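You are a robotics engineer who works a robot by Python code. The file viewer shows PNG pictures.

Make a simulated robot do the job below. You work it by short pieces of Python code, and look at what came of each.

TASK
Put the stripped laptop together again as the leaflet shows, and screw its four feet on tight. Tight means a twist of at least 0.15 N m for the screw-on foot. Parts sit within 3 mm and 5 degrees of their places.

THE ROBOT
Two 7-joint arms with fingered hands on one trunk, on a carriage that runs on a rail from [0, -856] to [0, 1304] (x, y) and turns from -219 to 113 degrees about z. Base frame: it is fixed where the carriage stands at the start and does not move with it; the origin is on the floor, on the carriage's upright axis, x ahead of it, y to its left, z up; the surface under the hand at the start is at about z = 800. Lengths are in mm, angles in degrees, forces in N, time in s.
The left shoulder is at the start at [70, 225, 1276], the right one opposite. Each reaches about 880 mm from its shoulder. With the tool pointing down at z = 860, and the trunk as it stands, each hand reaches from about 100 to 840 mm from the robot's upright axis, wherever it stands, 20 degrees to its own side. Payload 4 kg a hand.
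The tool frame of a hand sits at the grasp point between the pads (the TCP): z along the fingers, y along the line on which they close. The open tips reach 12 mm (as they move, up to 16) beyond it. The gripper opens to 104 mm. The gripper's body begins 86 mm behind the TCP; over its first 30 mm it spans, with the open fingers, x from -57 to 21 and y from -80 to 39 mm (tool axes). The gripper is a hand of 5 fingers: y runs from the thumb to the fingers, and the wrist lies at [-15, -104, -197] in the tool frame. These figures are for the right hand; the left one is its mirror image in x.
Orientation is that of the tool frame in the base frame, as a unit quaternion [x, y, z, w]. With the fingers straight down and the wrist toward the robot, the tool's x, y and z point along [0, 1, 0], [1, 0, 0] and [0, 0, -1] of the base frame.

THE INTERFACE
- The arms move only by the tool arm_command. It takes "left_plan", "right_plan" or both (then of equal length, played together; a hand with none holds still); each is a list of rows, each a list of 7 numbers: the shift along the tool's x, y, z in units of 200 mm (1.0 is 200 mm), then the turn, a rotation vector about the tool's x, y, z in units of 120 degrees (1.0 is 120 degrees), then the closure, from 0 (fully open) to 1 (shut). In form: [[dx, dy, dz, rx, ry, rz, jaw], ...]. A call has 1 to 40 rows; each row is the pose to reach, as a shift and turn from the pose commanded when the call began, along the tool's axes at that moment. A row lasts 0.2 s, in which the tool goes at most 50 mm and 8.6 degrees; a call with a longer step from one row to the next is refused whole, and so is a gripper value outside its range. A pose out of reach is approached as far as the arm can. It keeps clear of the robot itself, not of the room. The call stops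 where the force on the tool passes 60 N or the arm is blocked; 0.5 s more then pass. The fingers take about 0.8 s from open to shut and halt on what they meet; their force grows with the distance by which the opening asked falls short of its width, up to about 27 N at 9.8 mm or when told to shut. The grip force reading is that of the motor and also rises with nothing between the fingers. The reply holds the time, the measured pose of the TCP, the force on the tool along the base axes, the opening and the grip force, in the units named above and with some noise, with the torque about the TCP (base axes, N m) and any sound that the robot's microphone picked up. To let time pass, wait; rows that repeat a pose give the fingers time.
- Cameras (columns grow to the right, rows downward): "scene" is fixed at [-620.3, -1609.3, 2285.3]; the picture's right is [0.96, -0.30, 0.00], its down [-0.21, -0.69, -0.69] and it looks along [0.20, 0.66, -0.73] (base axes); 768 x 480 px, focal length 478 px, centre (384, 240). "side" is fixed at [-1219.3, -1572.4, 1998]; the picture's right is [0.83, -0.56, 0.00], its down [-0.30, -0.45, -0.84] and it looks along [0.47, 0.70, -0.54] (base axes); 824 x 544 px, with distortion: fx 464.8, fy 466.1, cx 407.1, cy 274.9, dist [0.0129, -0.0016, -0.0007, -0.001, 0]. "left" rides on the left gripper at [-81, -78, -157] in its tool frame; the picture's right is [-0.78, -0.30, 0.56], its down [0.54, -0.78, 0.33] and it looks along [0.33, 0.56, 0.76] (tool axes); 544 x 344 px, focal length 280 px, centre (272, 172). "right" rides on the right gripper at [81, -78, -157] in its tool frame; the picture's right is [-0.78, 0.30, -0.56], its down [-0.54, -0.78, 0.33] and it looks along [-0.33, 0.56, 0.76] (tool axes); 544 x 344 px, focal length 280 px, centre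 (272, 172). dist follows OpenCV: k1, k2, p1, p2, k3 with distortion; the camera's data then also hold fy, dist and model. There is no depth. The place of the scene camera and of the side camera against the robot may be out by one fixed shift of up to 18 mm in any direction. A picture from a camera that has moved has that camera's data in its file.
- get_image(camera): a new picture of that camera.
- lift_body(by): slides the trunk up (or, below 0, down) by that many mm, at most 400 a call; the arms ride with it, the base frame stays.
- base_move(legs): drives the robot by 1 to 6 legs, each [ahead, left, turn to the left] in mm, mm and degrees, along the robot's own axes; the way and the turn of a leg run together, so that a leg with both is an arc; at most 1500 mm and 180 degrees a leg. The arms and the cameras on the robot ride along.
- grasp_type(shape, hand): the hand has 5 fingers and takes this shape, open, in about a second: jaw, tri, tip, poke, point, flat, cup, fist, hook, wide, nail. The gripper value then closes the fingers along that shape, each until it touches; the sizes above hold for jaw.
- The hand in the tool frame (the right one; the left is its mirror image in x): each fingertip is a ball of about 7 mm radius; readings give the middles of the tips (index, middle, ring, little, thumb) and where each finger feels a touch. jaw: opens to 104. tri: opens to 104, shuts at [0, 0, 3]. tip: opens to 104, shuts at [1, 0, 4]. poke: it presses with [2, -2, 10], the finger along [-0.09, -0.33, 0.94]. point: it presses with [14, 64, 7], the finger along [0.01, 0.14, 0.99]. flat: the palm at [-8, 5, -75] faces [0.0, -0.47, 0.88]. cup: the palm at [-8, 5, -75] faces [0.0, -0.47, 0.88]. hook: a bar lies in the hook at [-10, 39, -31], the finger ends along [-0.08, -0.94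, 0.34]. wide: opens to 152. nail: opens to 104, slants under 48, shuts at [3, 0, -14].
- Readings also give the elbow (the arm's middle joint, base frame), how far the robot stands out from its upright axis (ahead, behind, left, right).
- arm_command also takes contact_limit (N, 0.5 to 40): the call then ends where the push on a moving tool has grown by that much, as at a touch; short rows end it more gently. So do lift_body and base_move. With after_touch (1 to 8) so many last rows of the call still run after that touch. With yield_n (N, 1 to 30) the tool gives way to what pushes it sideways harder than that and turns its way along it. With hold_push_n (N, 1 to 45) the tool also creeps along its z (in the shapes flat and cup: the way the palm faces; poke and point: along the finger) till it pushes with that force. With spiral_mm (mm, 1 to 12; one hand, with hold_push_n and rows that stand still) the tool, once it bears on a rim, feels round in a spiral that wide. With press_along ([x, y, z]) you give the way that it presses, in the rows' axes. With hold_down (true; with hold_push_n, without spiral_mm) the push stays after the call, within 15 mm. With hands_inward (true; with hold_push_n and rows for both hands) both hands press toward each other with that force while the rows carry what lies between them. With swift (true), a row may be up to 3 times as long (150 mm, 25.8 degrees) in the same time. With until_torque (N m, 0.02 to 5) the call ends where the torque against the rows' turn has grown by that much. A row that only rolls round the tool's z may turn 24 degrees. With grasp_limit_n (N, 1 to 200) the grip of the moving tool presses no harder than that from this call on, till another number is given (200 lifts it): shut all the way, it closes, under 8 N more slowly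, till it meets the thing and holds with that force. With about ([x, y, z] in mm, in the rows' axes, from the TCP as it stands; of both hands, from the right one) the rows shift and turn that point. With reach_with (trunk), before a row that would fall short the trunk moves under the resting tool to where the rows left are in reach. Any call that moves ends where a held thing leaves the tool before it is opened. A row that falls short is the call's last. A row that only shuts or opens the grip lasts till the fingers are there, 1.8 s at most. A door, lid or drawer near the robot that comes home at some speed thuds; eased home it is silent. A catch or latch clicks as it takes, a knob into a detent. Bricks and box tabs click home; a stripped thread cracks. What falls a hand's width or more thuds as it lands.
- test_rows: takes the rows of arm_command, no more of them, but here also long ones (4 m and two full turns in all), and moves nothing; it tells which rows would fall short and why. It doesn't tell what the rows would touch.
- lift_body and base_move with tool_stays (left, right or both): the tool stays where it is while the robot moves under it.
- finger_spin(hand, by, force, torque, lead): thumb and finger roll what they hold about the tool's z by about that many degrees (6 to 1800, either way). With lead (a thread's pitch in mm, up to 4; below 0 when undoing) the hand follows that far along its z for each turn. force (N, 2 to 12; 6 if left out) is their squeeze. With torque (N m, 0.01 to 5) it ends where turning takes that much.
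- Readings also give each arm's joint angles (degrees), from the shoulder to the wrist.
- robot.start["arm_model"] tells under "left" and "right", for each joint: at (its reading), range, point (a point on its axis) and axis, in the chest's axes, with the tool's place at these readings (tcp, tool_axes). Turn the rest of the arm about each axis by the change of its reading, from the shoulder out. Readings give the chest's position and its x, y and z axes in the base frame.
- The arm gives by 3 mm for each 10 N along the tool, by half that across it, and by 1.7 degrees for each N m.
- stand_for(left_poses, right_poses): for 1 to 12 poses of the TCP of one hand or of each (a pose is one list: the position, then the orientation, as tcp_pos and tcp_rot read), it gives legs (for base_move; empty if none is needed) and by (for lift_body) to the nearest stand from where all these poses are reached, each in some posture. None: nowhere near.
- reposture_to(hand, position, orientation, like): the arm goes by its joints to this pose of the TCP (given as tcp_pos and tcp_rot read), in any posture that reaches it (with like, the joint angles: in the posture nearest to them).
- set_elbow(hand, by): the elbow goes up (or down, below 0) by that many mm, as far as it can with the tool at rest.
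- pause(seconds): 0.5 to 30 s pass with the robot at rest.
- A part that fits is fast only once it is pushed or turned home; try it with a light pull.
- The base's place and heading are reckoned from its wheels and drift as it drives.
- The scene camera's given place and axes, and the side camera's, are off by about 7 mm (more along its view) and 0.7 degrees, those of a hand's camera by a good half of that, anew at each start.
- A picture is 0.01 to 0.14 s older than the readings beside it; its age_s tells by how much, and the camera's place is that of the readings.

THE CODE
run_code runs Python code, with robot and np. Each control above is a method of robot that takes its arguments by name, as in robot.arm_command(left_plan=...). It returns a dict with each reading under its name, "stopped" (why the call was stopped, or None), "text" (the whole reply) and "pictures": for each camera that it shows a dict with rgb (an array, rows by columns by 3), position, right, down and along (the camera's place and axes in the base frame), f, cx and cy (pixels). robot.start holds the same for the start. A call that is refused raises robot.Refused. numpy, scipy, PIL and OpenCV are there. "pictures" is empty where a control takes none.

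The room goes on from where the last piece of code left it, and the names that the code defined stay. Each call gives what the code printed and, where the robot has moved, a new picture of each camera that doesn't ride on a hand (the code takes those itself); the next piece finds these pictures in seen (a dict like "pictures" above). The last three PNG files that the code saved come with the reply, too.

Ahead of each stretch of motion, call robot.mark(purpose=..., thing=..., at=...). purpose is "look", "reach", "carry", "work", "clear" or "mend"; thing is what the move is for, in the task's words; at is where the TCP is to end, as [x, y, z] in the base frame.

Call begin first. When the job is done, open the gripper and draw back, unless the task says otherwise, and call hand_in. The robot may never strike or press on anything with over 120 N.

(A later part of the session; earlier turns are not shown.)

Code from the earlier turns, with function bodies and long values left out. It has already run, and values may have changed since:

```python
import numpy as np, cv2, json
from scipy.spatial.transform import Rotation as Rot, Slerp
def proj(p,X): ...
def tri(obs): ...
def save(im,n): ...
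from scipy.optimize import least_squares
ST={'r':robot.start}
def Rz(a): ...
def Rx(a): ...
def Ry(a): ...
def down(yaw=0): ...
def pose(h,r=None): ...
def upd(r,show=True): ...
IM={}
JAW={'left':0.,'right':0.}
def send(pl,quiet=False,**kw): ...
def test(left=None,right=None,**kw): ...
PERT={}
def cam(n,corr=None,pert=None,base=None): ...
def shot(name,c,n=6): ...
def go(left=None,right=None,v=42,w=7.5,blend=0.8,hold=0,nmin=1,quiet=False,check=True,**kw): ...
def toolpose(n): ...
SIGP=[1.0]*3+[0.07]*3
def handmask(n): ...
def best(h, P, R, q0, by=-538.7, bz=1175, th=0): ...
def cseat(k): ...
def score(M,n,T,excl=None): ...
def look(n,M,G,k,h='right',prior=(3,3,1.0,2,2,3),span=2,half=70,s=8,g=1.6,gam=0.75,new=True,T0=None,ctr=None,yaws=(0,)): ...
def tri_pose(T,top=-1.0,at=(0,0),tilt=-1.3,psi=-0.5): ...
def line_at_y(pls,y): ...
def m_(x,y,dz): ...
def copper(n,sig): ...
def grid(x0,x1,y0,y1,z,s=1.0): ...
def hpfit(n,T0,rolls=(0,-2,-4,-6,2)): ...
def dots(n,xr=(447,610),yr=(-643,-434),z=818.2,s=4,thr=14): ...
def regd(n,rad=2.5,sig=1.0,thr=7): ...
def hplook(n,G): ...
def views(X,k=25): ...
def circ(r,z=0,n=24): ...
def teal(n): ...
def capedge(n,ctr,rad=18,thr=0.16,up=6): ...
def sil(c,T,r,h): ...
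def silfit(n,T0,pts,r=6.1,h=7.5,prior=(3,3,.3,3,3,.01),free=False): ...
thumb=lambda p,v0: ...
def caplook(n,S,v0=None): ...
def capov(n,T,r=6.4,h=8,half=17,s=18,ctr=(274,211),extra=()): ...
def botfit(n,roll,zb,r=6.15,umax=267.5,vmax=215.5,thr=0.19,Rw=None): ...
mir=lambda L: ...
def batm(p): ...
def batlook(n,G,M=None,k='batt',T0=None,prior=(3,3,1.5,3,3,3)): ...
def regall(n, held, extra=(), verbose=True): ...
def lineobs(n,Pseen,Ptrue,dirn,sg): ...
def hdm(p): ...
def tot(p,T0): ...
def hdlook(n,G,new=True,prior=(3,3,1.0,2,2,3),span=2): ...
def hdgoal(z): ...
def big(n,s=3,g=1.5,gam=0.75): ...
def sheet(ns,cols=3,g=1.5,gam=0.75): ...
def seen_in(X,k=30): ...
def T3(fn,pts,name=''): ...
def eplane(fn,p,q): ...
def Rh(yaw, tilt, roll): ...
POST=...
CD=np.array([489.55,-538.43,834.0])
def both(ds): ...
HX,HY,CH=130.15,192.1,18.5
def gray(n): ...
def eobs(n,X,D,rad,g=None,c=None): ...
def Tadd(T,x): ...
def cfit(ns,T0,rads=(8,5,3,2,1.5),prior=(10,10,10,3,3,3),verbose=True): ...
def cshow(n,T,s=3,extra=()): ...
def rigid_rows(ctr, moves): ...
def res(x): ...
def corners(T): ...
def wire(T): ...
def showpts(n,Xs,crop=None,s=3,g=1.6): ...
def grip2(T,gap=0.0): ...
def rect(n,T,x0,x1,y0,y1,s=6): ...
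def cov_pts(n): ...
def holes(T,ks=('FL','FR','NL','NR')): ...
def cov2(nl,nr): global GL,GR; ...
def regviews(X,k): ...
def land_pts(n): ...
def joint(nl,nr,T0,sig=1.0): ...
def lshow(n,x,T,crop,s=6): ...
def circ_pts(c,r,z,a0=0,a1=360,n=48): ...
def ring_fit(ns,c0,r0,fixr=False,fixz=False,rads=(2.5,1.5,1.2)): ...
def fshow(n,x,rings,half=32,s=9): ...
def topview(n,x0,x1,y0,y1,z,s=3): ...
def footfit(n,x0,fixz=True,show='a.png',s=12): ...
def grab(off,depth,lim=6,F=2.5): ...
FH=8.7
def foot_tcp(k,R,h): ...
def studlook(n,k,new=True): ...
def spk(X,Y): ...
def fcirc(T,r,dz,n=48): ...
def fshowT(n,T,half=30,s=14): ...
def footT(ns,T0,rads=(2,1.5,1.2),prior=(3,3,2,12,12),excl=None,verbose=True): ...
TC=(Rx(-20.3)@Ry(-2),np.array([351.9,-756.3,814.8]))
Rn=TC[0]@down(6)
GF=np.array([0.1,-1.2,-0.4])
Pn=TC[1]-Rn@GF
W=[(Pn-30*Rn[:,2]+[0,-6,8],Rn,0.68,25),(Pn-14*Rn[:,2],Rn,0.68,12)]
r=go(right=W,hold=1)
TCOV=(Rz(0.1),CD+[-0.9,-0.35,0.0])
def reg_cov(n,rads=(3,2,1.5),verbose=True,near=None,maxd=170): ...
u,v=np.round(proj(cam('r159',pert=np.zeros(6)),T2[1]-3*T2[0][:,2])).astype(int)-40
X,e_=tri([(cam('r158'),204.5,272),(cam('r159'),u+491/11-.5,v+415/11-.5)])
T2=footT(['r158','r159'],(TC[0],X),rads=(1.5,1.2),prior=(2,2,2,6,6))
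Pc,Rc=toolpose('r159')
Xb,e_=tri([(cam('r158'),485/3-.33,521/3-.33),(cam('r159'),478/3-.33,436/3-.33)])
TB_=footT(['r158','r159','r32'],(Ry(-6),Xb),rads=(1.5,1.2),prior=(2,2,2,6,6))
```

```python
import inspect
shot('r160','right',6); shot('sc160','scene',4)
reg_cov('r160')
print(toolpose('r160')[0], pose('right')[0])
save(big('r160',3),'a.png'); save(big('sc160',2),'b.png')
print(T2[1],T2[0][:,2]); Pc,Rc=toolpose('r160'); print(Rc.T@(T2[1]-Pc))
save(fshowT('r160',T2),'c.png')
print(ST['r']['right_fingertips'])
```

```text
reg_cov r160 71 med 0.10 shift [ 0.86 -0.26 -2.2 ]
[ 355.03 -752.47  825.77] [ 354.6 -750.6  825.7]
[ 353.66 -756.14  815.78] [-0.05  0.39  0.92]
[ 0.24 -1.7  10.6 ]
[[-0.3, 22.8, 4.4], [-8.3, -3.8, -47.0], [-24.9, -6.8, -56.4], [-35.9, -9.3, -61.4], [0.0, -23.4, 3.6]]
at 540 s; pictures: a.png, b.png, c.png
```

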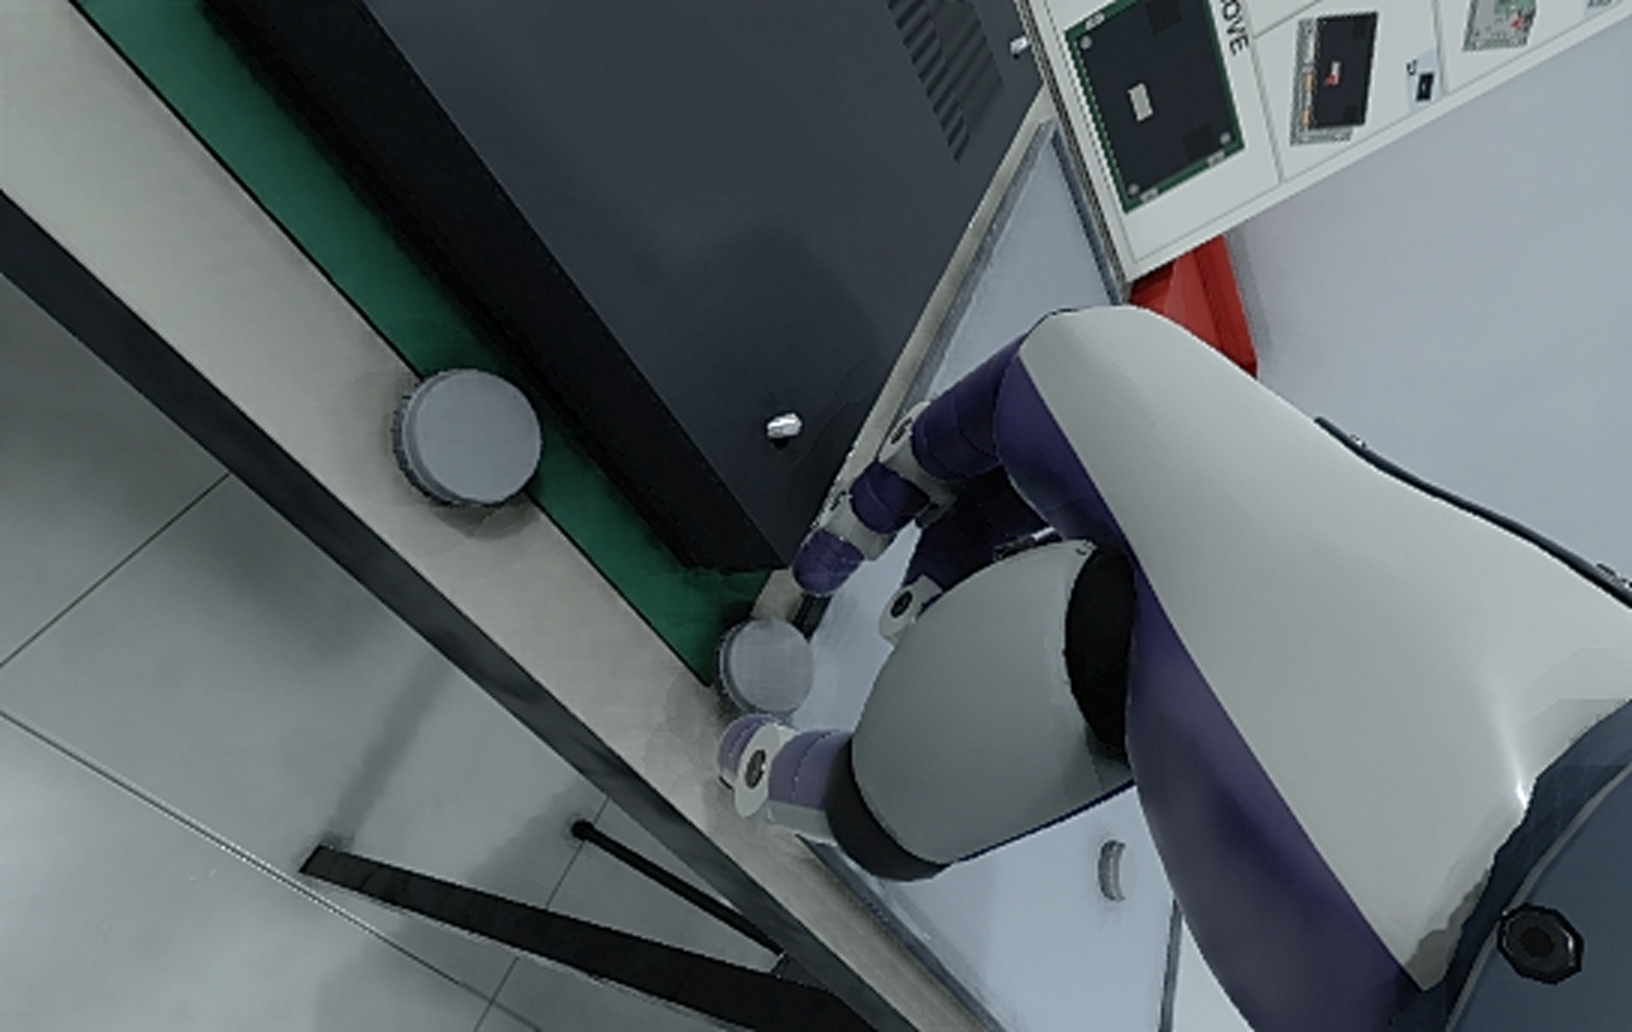

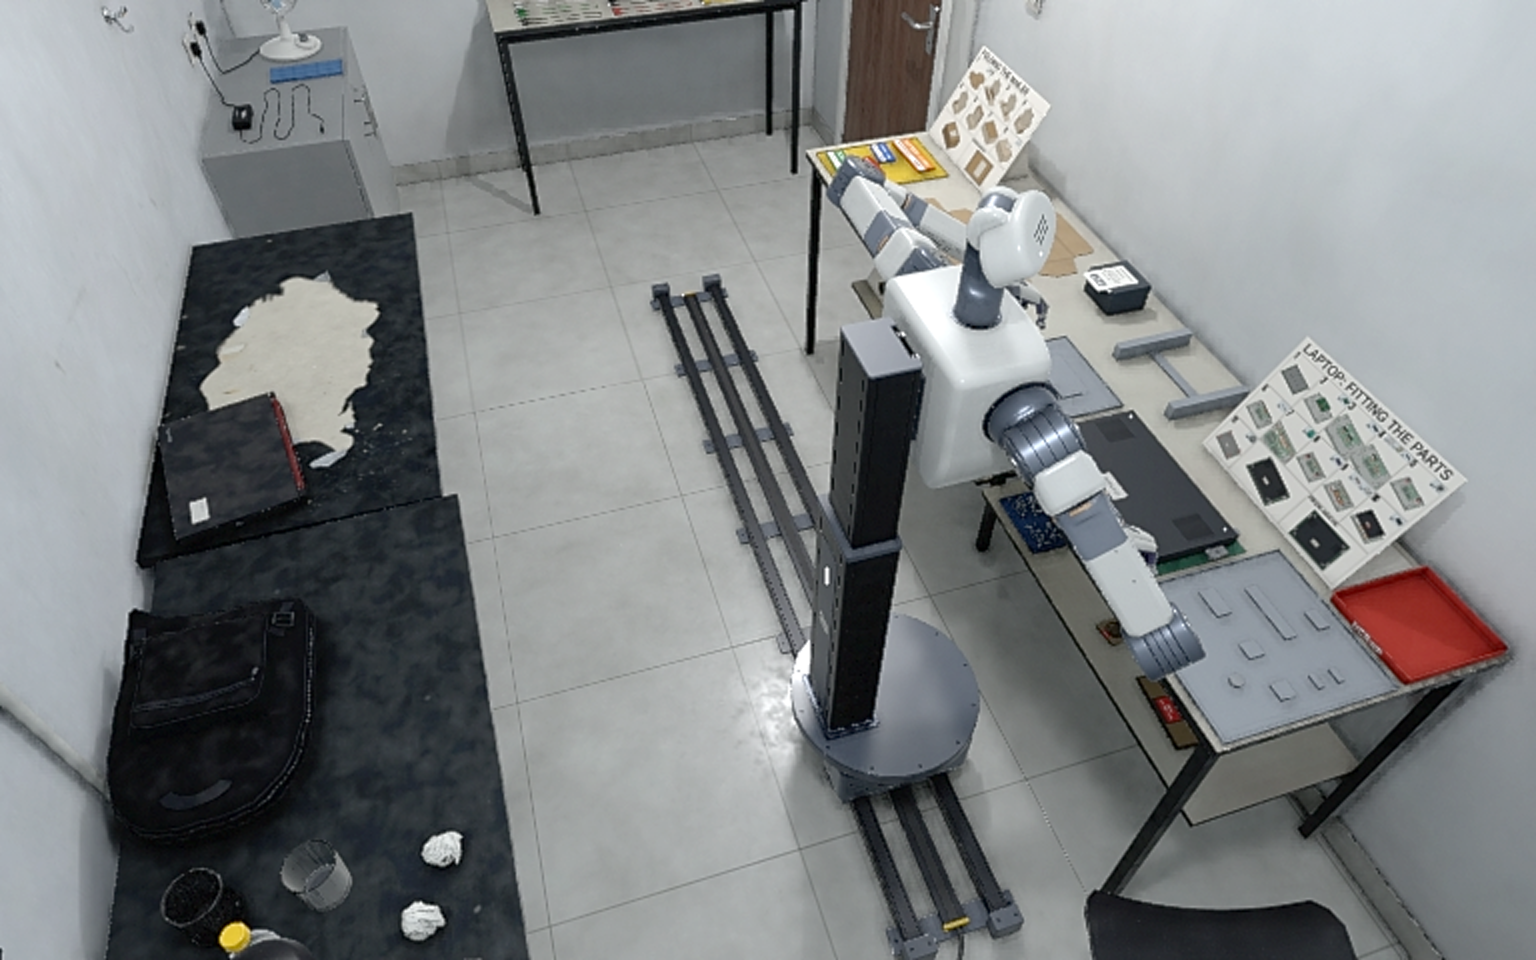

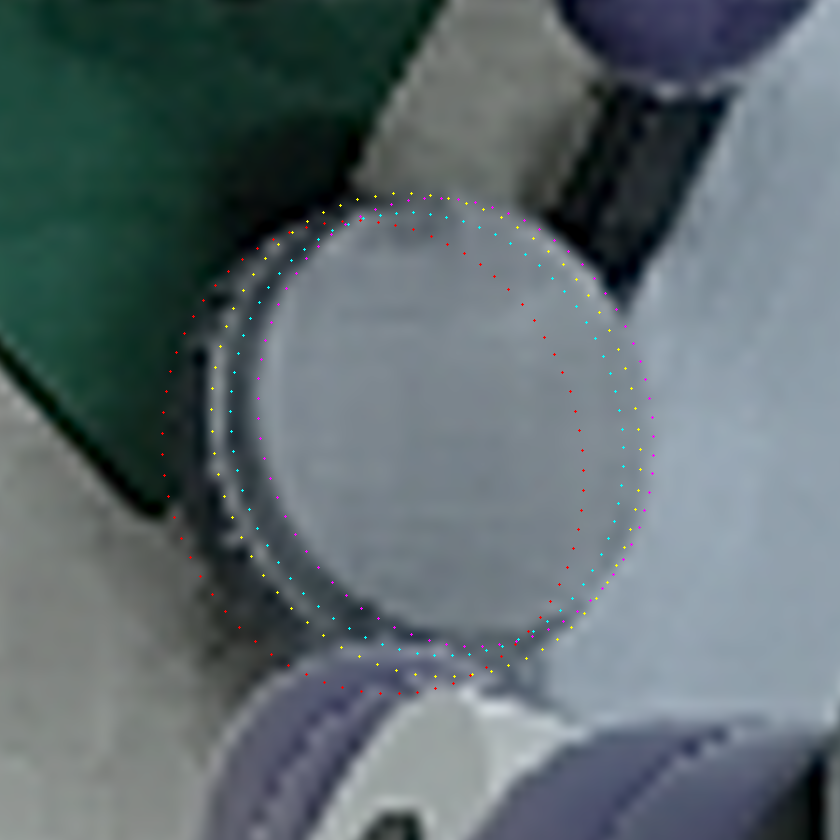

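```python
P,R=pose('right'); robot.mark(purpose='mend',thing='screw-on foot',at=(P+R@[0,-0.5,11.5]).round(1).tolist())
j=JAW['right']
r=send({'right_plan':[[0.1/200*min(1,z/5),-0.7/200*min(1,z/5),z/200,0,0,0,j] for z in [3,6,8,9.2,10.4,11.6]]},contact_limit=2); print(r.get('right_touch'))
P2,R2=pose('right'); print(R.T@(P2-P))
shot('r161','right',5); reg_cov('r161'); Pc,Rc=toolpose('r161'); print(Rc.T@(T2[1]-Pc))
save(fshowT('r161',T2,half=40,s=12),'a.png')
```

```text
t=542.5 stopped=stopped in row 6 (right hand): the force on the tool changed by as much as was asked; the commanded pose now lies on the row's line, as far along as the tool got
 right [ 354.4 -756.1  813.9] yaw 6.5 tilt 20.4 F [0.7, -0.6, 1.9] T [0.01, -0.01, 0.02] gap 31.0 grip 0.0 q [26, 52, -82, 129, -8, -89, 69]
  | right_touch: [[3.4, 25.2, 11.7], -, -, -, -]
  | right joints allow a turn about the tool's z of: [100.0, -280.0]
  | stopped in row 6 (right hand): the force on the tool changed by as much as was asked; the commanded pose now lies on the row's line, as far along as the tool got
[[3.4, 25.2, 11.7], None, None, None, None]
[-0.99 -0.74 12.96]
reg_cov r161 65 med 0.07 shift [ 0.58 -1.87 -1.85]
[-0.05 -1.15 -0.86]
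at 544 s; pictures: scene, side, a.png
```

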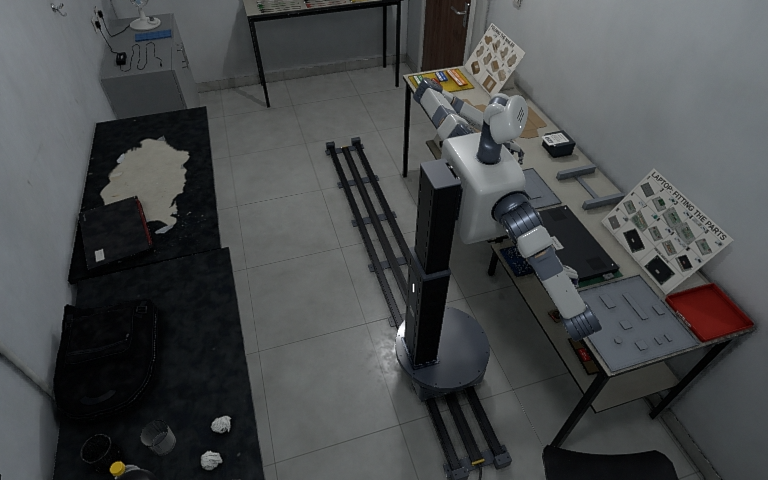

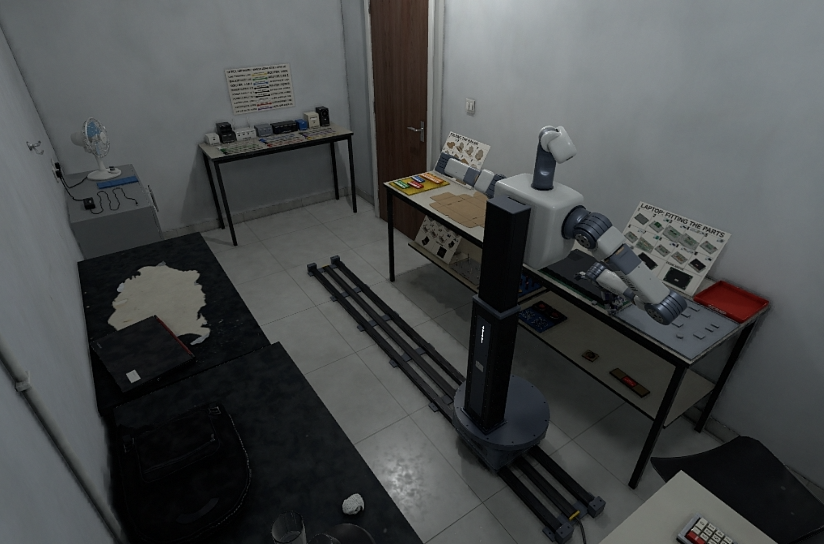

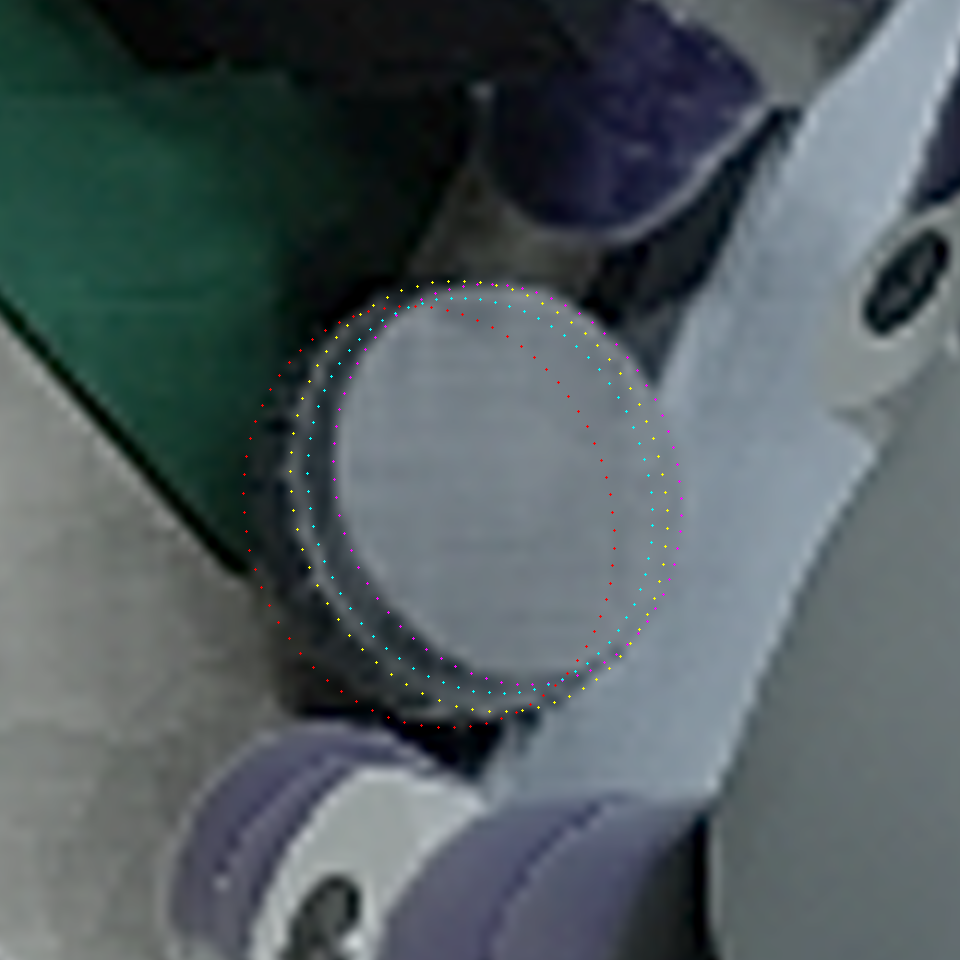

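```python
r=send({'right_plan':[[0,0,0,0,0,0,1.0]]},grasp_limit_n=6); print(r['right_fingertips'],r.get('right_touch'))
P,R=pose('right')
if 18<r['right_finger_gap']<26:
    robot.mark(purpose='carry',thing='screw-on foot',at=(P-R[:,2]*10).round(1).tolist())
    r=send({'right_plan':[[0,0,-4/200,0,0,0,1],[0,0,-10/200,0,0,0,1]]}); print(r['right_fingertips'],r.get('right_touch'))
shot('r162','right',4)
Pc,Rc=toolpose('r162'); T0=(-Rc@np.diag([1,-1,1.]) if False else Rc@np.diag([1,-1,-1.]),Pc+Rc@[0,-1,-0.8])
Th=footT(['r162'],T0,prior=(2,2,1,12,12)); print('in tool',Rc.T@(Th[1]-Pc),Rc.T@Th[0][:,2])
save(fshowT('r162',Th,half=40,s=12),'a.png')
```

```text
t=546.6 stopped=None
 right [ 353.  -755.6  815.6] yaw 6.4 tilt 20.4 F [0.0, -2.1, 0.0] T [0.01, -0.01, 0.01] gap 17.9 grip 3.6 q [26, 52, -82, 130, -8, -89, 69]
  | left_mean force: [0.27, -0.2, 0.03]
  | right_mean force: [0.19, -0.3, 0.13]
  | right_touch: [[0.3, 11.6, 5.7], -, -, -, [-0.7, -11.0, 4.4]]
  | right joints allow a turn about the tool's z of: [100.0, -280.0]
[[0.9, 15.6, 4.5], [-7.7, -4.0, -49.5], [-25.2, -6.9, -58.3], [-35.4, -7.4, -65.1], [0.2, -17.7, 3.3]] [[0.3, 11.6, 5.7], None, None, None, [-0.7, -11.0, 4.4]]
foot [ 351.91 -755.1   816.73] normal [-0.06  0.52  0.85] tilt 31.3 med 0.36 cost 34.9 74
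in tool [-1.12 -1.11 -0.22] [ 0.19 -0.01 -0.98]
at 548 s; pictures: scene, side, a.png
```

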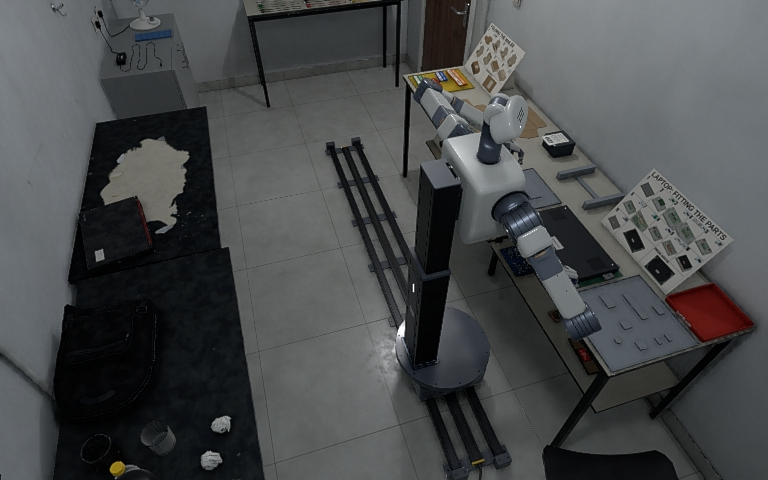

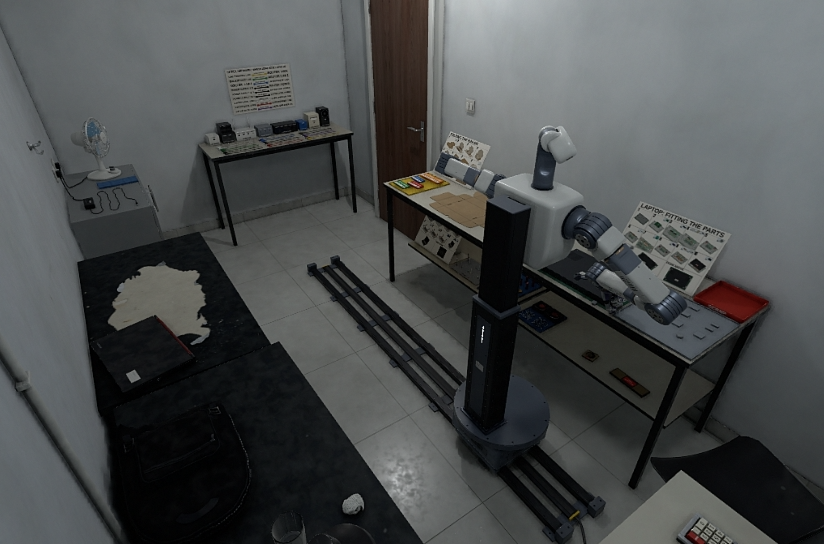

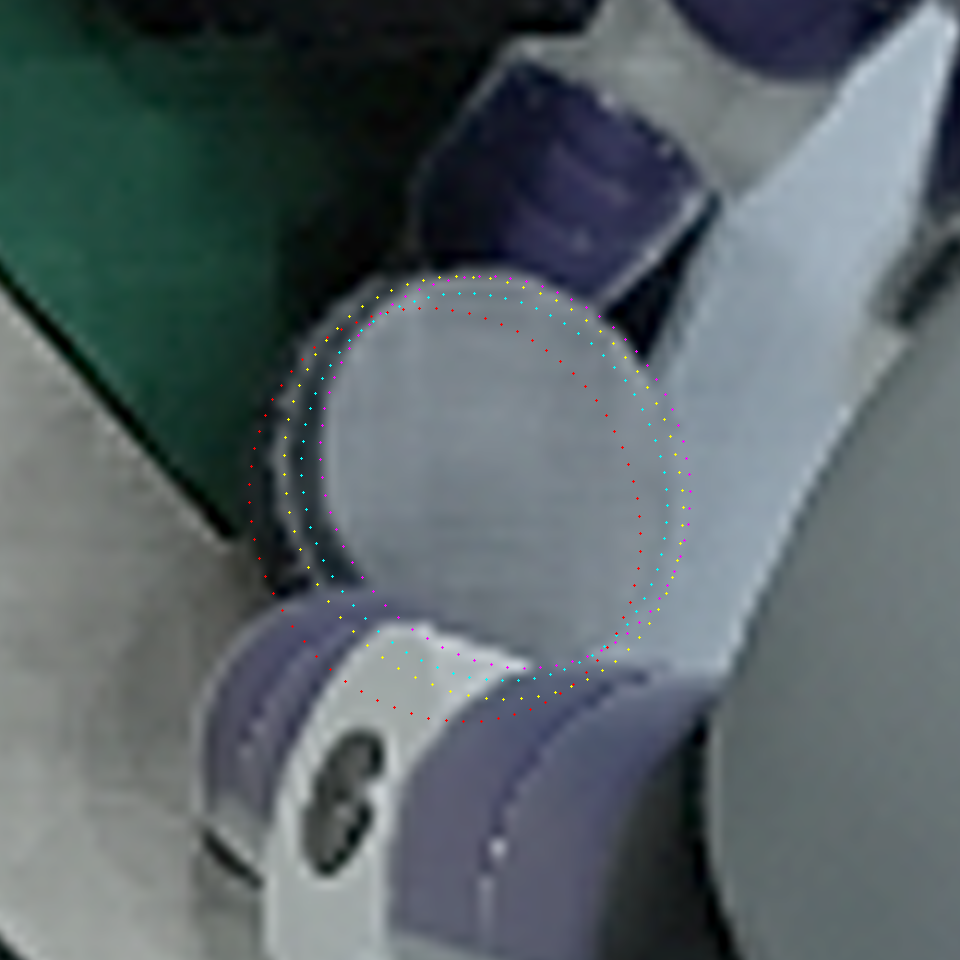

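```python
shot('r163','right',8)
def exclc(n,q):
    rgb=cv2.GaussianBlur(IM[n]['rgb'].astype(np.float32),(0,0),0.8)
    return q[:,1]>EXV
c=cam('r163'); Pc,Rc=toolpose('r163'); u,v=proj(c,Pc+Rc@[0,-1,-0.8]); print(u,v)
EXV=v+9
T0=(Rc@np.diag([1,-1,-1.]),Pc+Rc@[0,-1,-1.5])
Th=footT(['r163'],T0,prior=(2,2,3,12,12),excl=exclc); print('in tool',Rc.T@(Th[1]-Pc),Rc.T@Th[0][:,2])
a=fshowT('r163',Th,half=26,s=17)
u0,v0=np.round(proj(c,Th[1]-3*Th[0][:,2])).astype(int)-26
b=big('r163',17,1.8,0.7)[v0*17:(v0+52)*17,u0*17:(u0+52)*17]
save(np.hstack([a,b]),'a.png')
print(robot.pause(seconds=0.5)['text'])
```

```text
267.1629750168008 217.31465251465295
foot [ 351.98 -755.4   816.79] normal [-0.07  0.57  0.82] tilt 35.3 med 0.19 cost 11.6 37
in tool [-1.33 -1.08 -0.1 ] [ 0.26 -0.01 -0.97]
clock: 553.2
left_tcp_pos: [429.0, -118.5, 933.3]
left_tcp_rot: [0.709, 0.706, -0.002, 0.0]
left_wrist_force: [0.7, 1.0, -1.0]
left_mean force: [-0.2, 0.09, -0.24]
left_torque: [-0.01, 0.0, 0.02]
left_finger_gap: 96.7
left_grasp_force: 0.0
left_shape: tri
left_fingertips: [[-9.0, 58.0, 3.8], [8.4, 58.6, 4.0], [24.8, -6.5, -55.5], [36.0, -8.4, -62.3], [-0.7, -59.2, 2.3]]
left_joint angles: [55.9, 93.9, -84.2, 121.4, 45.7, -36.0, 50.8]
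left_elbow: [65.9, 26.5, 1272.2]
right_tcp_pos: [353.0, -755.6, 815.6]
right_tcp_rot: [0.655, 0.735, -0.12, 0.13]
right_wrist_force: [0.6, 0.3, 0.4]
right_mean force: [-0.11, 0.0, -0.19]
right_torque: [0.04, 0.02, -0.01]
right_finger_gap: 14.9
right_grasp_force: 5.6
right_shape: tip
right_fingertips: [[0.0, 14.6, 4.3], [-9.1, -1.6, -58.5], [-25.7, -4.3, -64.9], [-37.1, -5.8, -69.7], [0.2, -17.7, 3.3]]
right_touch: [[-0.8, 11.0, 4.3], -, -, -, [-1.6, -12.3, 4.0]]
right_joint angles: [26.3, 51.8, -81.8, 129.5, -7.8, -89.1, 68.9]
right_elbow: [174.5, -1018.7, 1066.0]
trunk travel left (down, up): [-763.0, 177.0]
robot x, y, heading: [1.9, -538.1, 0.1]
stands out: [507.0, 228.0, 2063.0, 547.0]
chest position: [0.2, -538.3, 1267.9]
chest axes: [[1.0, 0.0029, 0.0], [-0.0029, 1.0, 0.0], [0.0, 0.0, 1.0]]
at 553 s; pictures: scene, side, a.png
```

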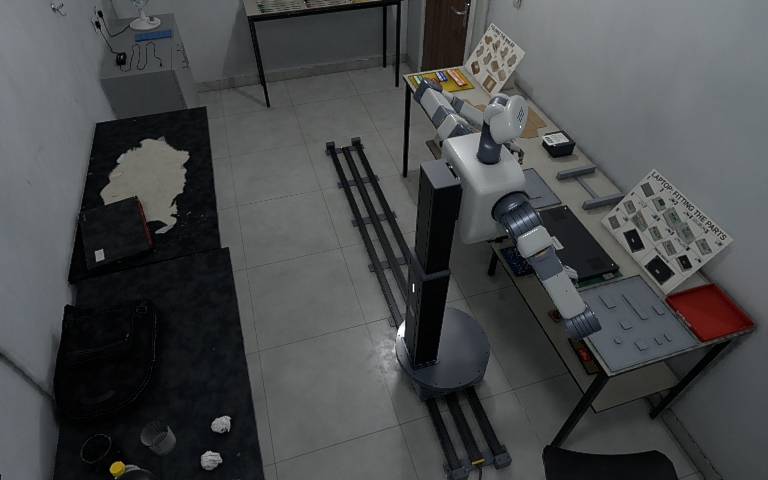

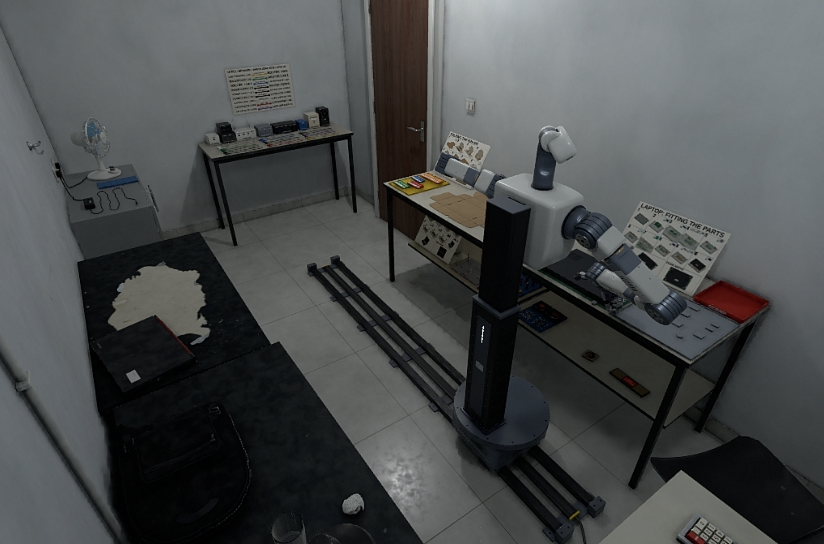

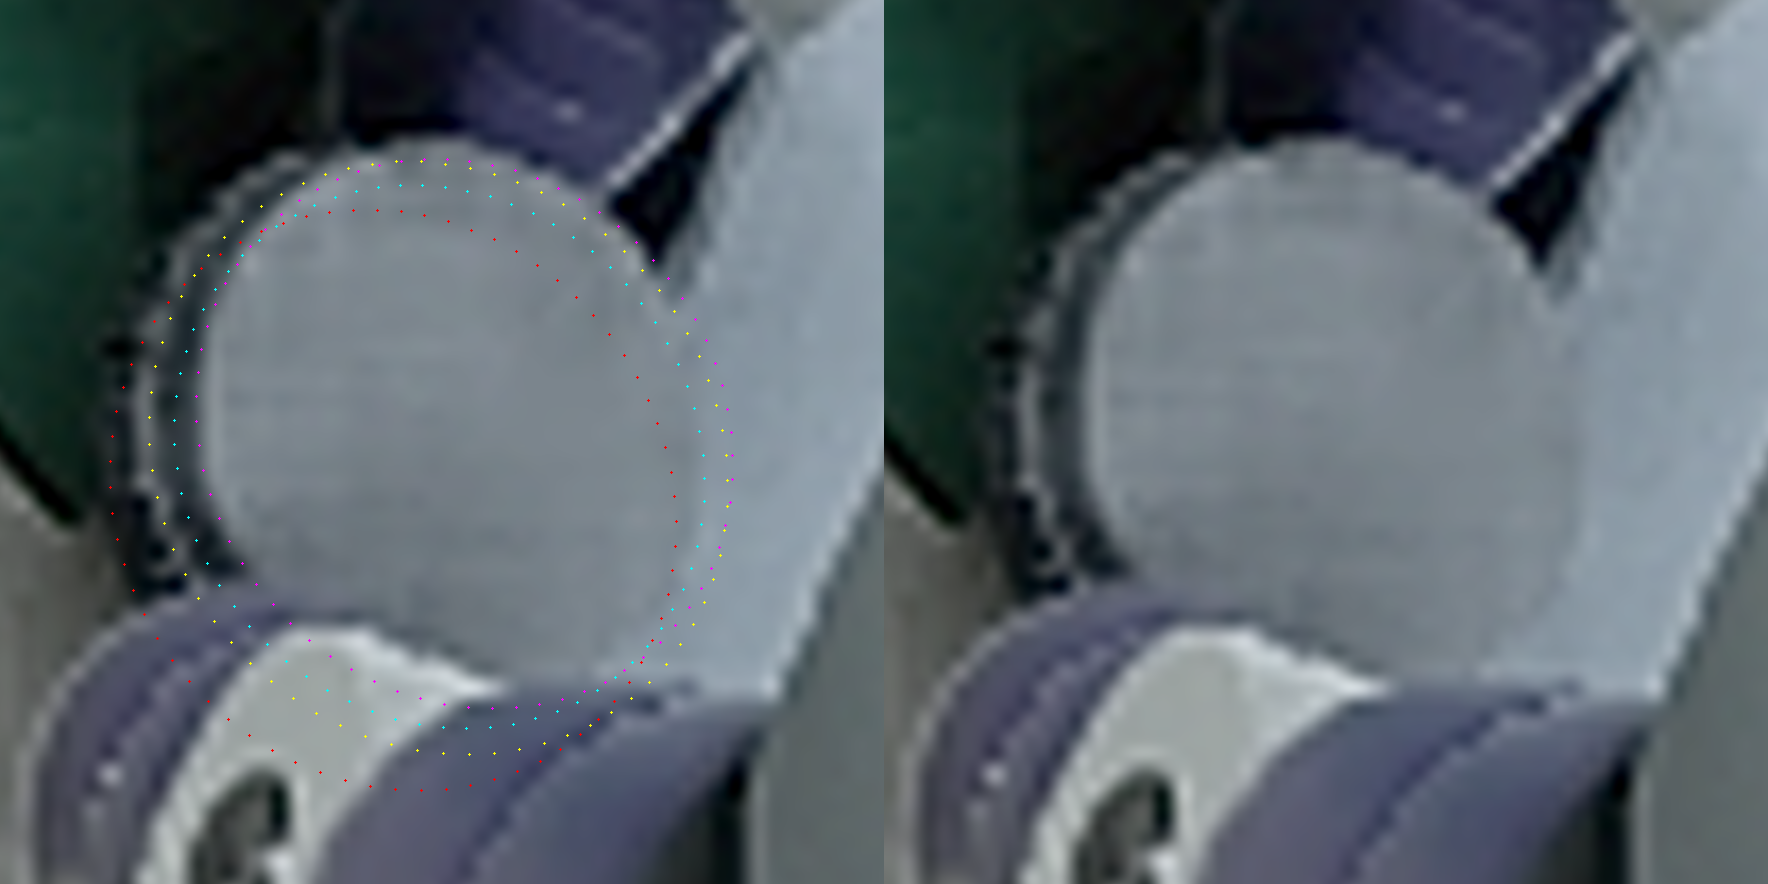

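```python
upd(robot.get_image(camera='right'),False) if False else None
P,R=pose('right')
robot.mark(purpose='carry',thing='screw-on foot',at=[385,-690,864])
W=[(P+[0,0,8],R,1.0,8),(P+[0,0,30],Rh(10,0,0) if False else Rot.from_rotvec(0.5*Rot.from_matrix(down(15)@R.T).as_rotvec()).as_matrix()@R,1.0,16),(np.array([366,-738,862.]),down(15),1.0,20),(np.array([398,-680,862.]),down(24),1.0,30)]
r=go(right=W)
print(r['right_fingertips'],r.get('right_touch'))
shot('r164','right',3)
Pc,Rc=toolpose('r164'); c=cam('r164'); u,v=proj(c,Pc+Rc@[0,-1,-0.8]); EXV=v+8
Th=footT(['r164'],(Rc@np.diag([1,-1,-1.]),Pc+Rc@[0.2,-0.5,-1.2]),prior=(2,2,1.5,5,5),excl=exclc); print('in tool',Rc.T@(Th[1]-Pc),Rc.T@Th[0][:,2])
def both(n,T,half=26,s=17):
    c=cam(n); u0,v0=np.round(proj(c,T[1]-3*T[0][:,2])).astype(int)-half
    return np.hstack([fshowT(n,T,half=half,s=s),big(n,s,1.8,0.7)[v0*s:(v0+2*half)*s,u0*s:(u0+2*half)*s]])
save(both('r164',Th),'a.png')
```

```text
t=555.8 stopped=None
 right [ 397.6 -680.3  860.2] yaw 23.8 tilt 0.2 F [-0.7, 0.4, -0.4] T [0.0, -0.02, 0.02] gap 14.6 grip 6.1 q [37, 56, -77, 129, 17, -62, 58]
  | right_touch: [[0.6, 10.2, 4.5], -, -, -, [-1.2, -11.8, 3.6]]
  | right joints allow a turn about the tool's z of: [60.0, -240.0]
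[[-0.1, 15.7, 4.3], [-9.1, -1.6, -58.5], [-25.7, -4.3, -64.9], [-37.1, -5.8, -69.7], [0.2, -17.7, 3.3]] [[0.6, 10.2, 4.5], None, None, None, [-1.2, -11.8, 3.6]]
foot [ 398.19 -680.16  861.91] normal [-0.1   0.05  0.99] tilt 6.4 med 0.15 cost 10.8 46
in tool [-1.18 -0.53  0.73] [ 0.09 -0.07 -0.99]
at 557 s; pictures: scene, side, a.png
```

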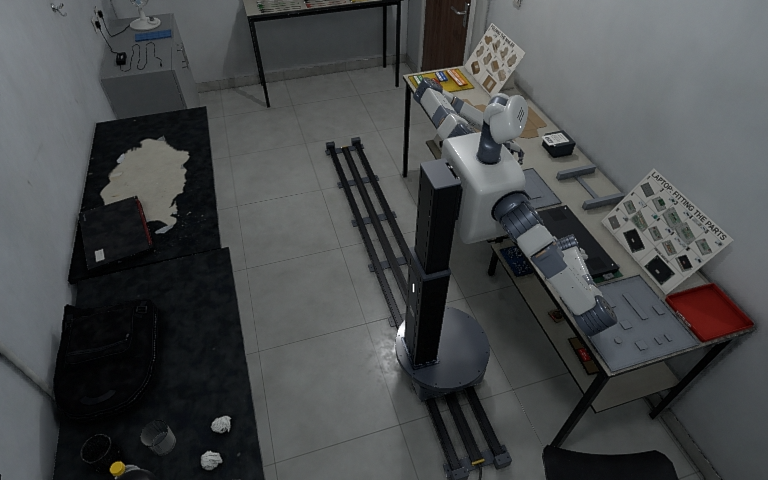

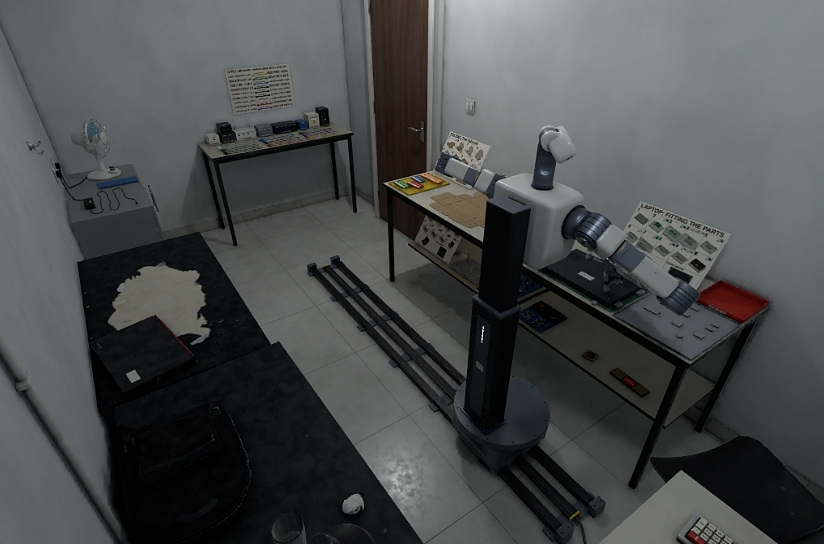

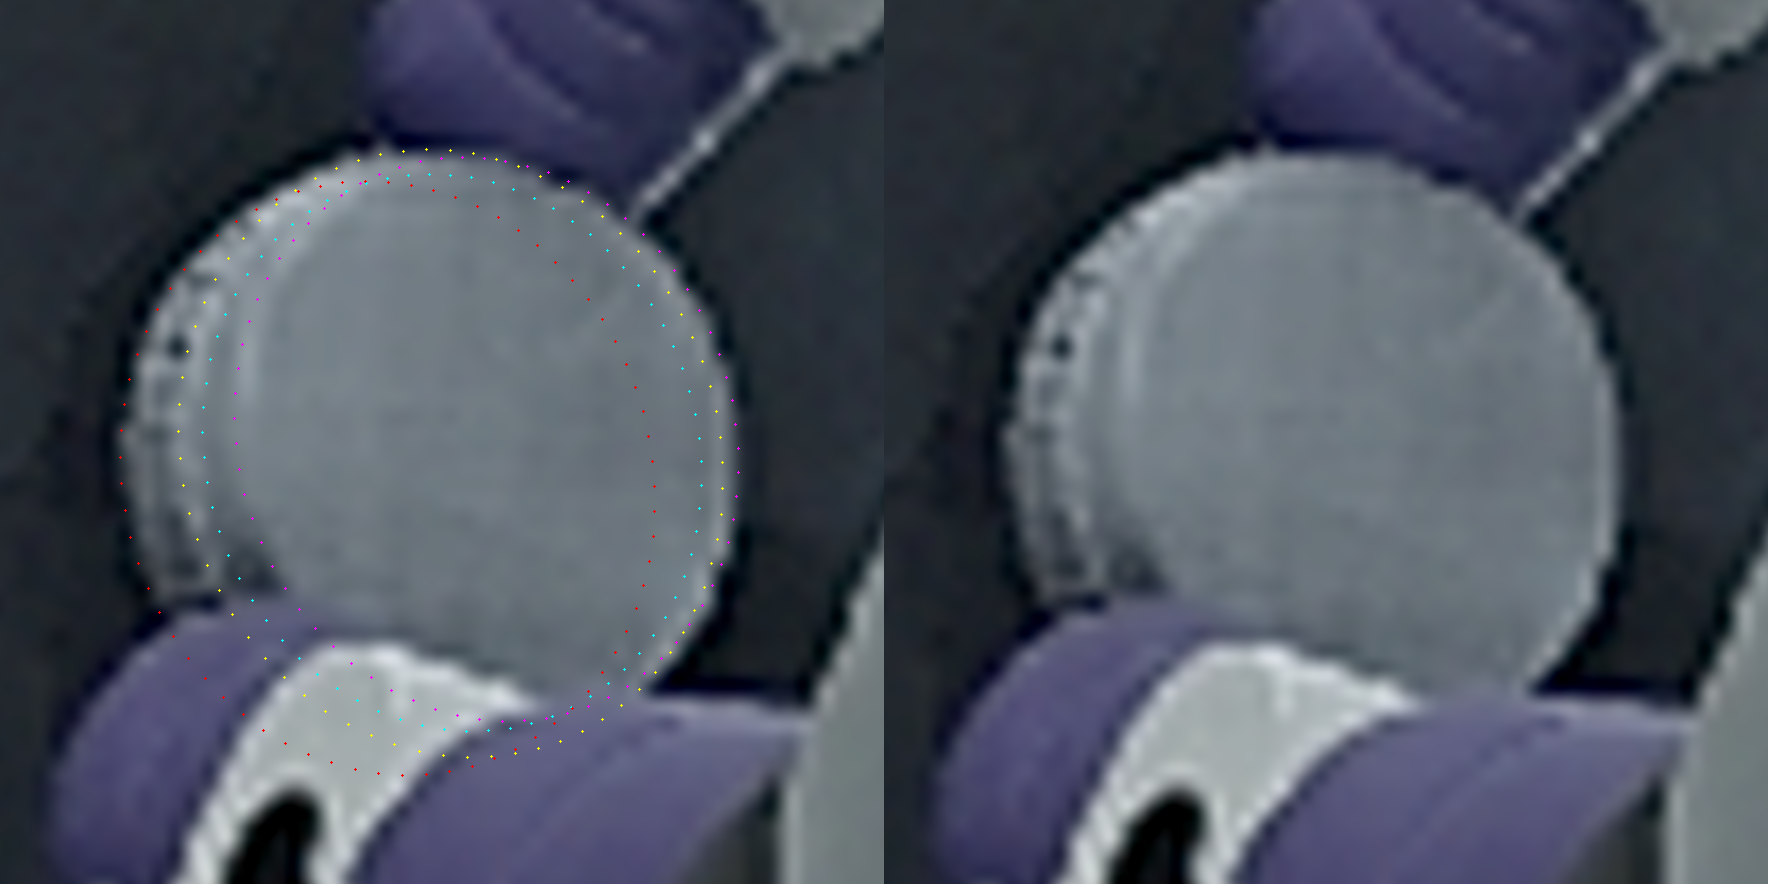

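```python
GF=np.array([-0.6,-1.0,-0.3]); R=down(70); Pt=foot_tcp('NL',R,19)
robot.mark(purpose='carry',thing='screw-on foot',at=Pt.round(1).tolist())
r=go(right=[(np.array([405,-520,863.]),down(50),1.0,36),(Pt,R,1.0,30)])
print(r['right_fingertips'],r.get('right_touch'))
shot('r165','right',4); reg_cov('r165')
Pc,Rc=toolpose('r165'); c=cam('r165'); u,v=proj(c,Pc+Rc@GF); EXV=v+8
Th=footT(['r165'],(Rc@np.diag([1,-1,-1.]),Pc+Rc@GF),prior=(1,1,1,6,6),excl=exclc); print('in tool',Rc.T@(Th[1]-Pc),Rc.T@Th[0][:,2], 'bottom',Th[1]-FH*Th[0][:,2],POST['NL'])
def stud_img(n,k,T,s=10):
    im=big(n,s,2.0,0.65); c=cam(n); X=np.r_[POST[k],836]
    for Xs,col in ((np.vstack([fcirc(T,11,0,72)[0],fcirc(T,12,-3,72)[0],fcirc(T,12,-FH,72)[0]]),(255,0,255)),(np.vstack([circ_pts(POST[k],1.25,838.6,n=16)[0],circ_pts(POST[k],2,834,n=16)[0]]),(255,255,0)),(wire((np.eye(3),CD+[-0.9,-0.35,0]))[:240],(0,255,255))):
        for u,v in proj(c,Xs[(Xs-c['position'])@c['along']>20]):
            if abs(u)<2000 and abs(v)<2000: cv2.circle(im,(int((u+.5)*s),int((v+.5)*s)),1,col,-1)
    u,v=np.round(proj(c,X)).astype(int); return im[max(0,v-55)*s:(v+55)*s,max(0,u-70)*s:(u+70)*s]
save(stud_img('r165','NL',Th),'a.png'); save(big('r165',3),'b.png')
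```

```text
t=559.8 stopped=None
 right [ 379.2 -364.2  867. ] yaw 69.9 tilt 0.2 F [-0.3, -0.2, -0.6] T [0.04, 0.04, -0.04] gap 17.1 grip 3.2 q [53, 8, -88, 99, 39, -58, 25]
  | right_touch: [[-0.6, 9.8, 4.3], -, -, -, [-1.2, -12.2, 4.5]]
  | right joints allow a turn about the tool's z of: [70.0, -110.0]
[[1.1, 14.9, 4.1], [-9.4, -3.2, -54.9], [-24.9, -5.8, -62.1], [-35.9, -7.1, -67.4], [0.0, -16.5, 2.5]] [[-0.6, 9.8, 4.3], None, None, None, [-1.2, -12.2, 4.5]]
reg_cov r165 56 med 0.22 shift [ 0.96  1.37 -1.26]
foot [ 381.22 -364.12  866.49] normal [-0.16  0.08  0.98] tilt 10.2 med 0.21 cost 13.2 44
in tool [-1.53 -0.8   0.2 ] [ 0.17  0.02 -0.98] bottom [ 382.59 -364.84  857.93] [ 379.35 -366.35]
at 561 s; pictures: scene, side, a.png, b.png
```

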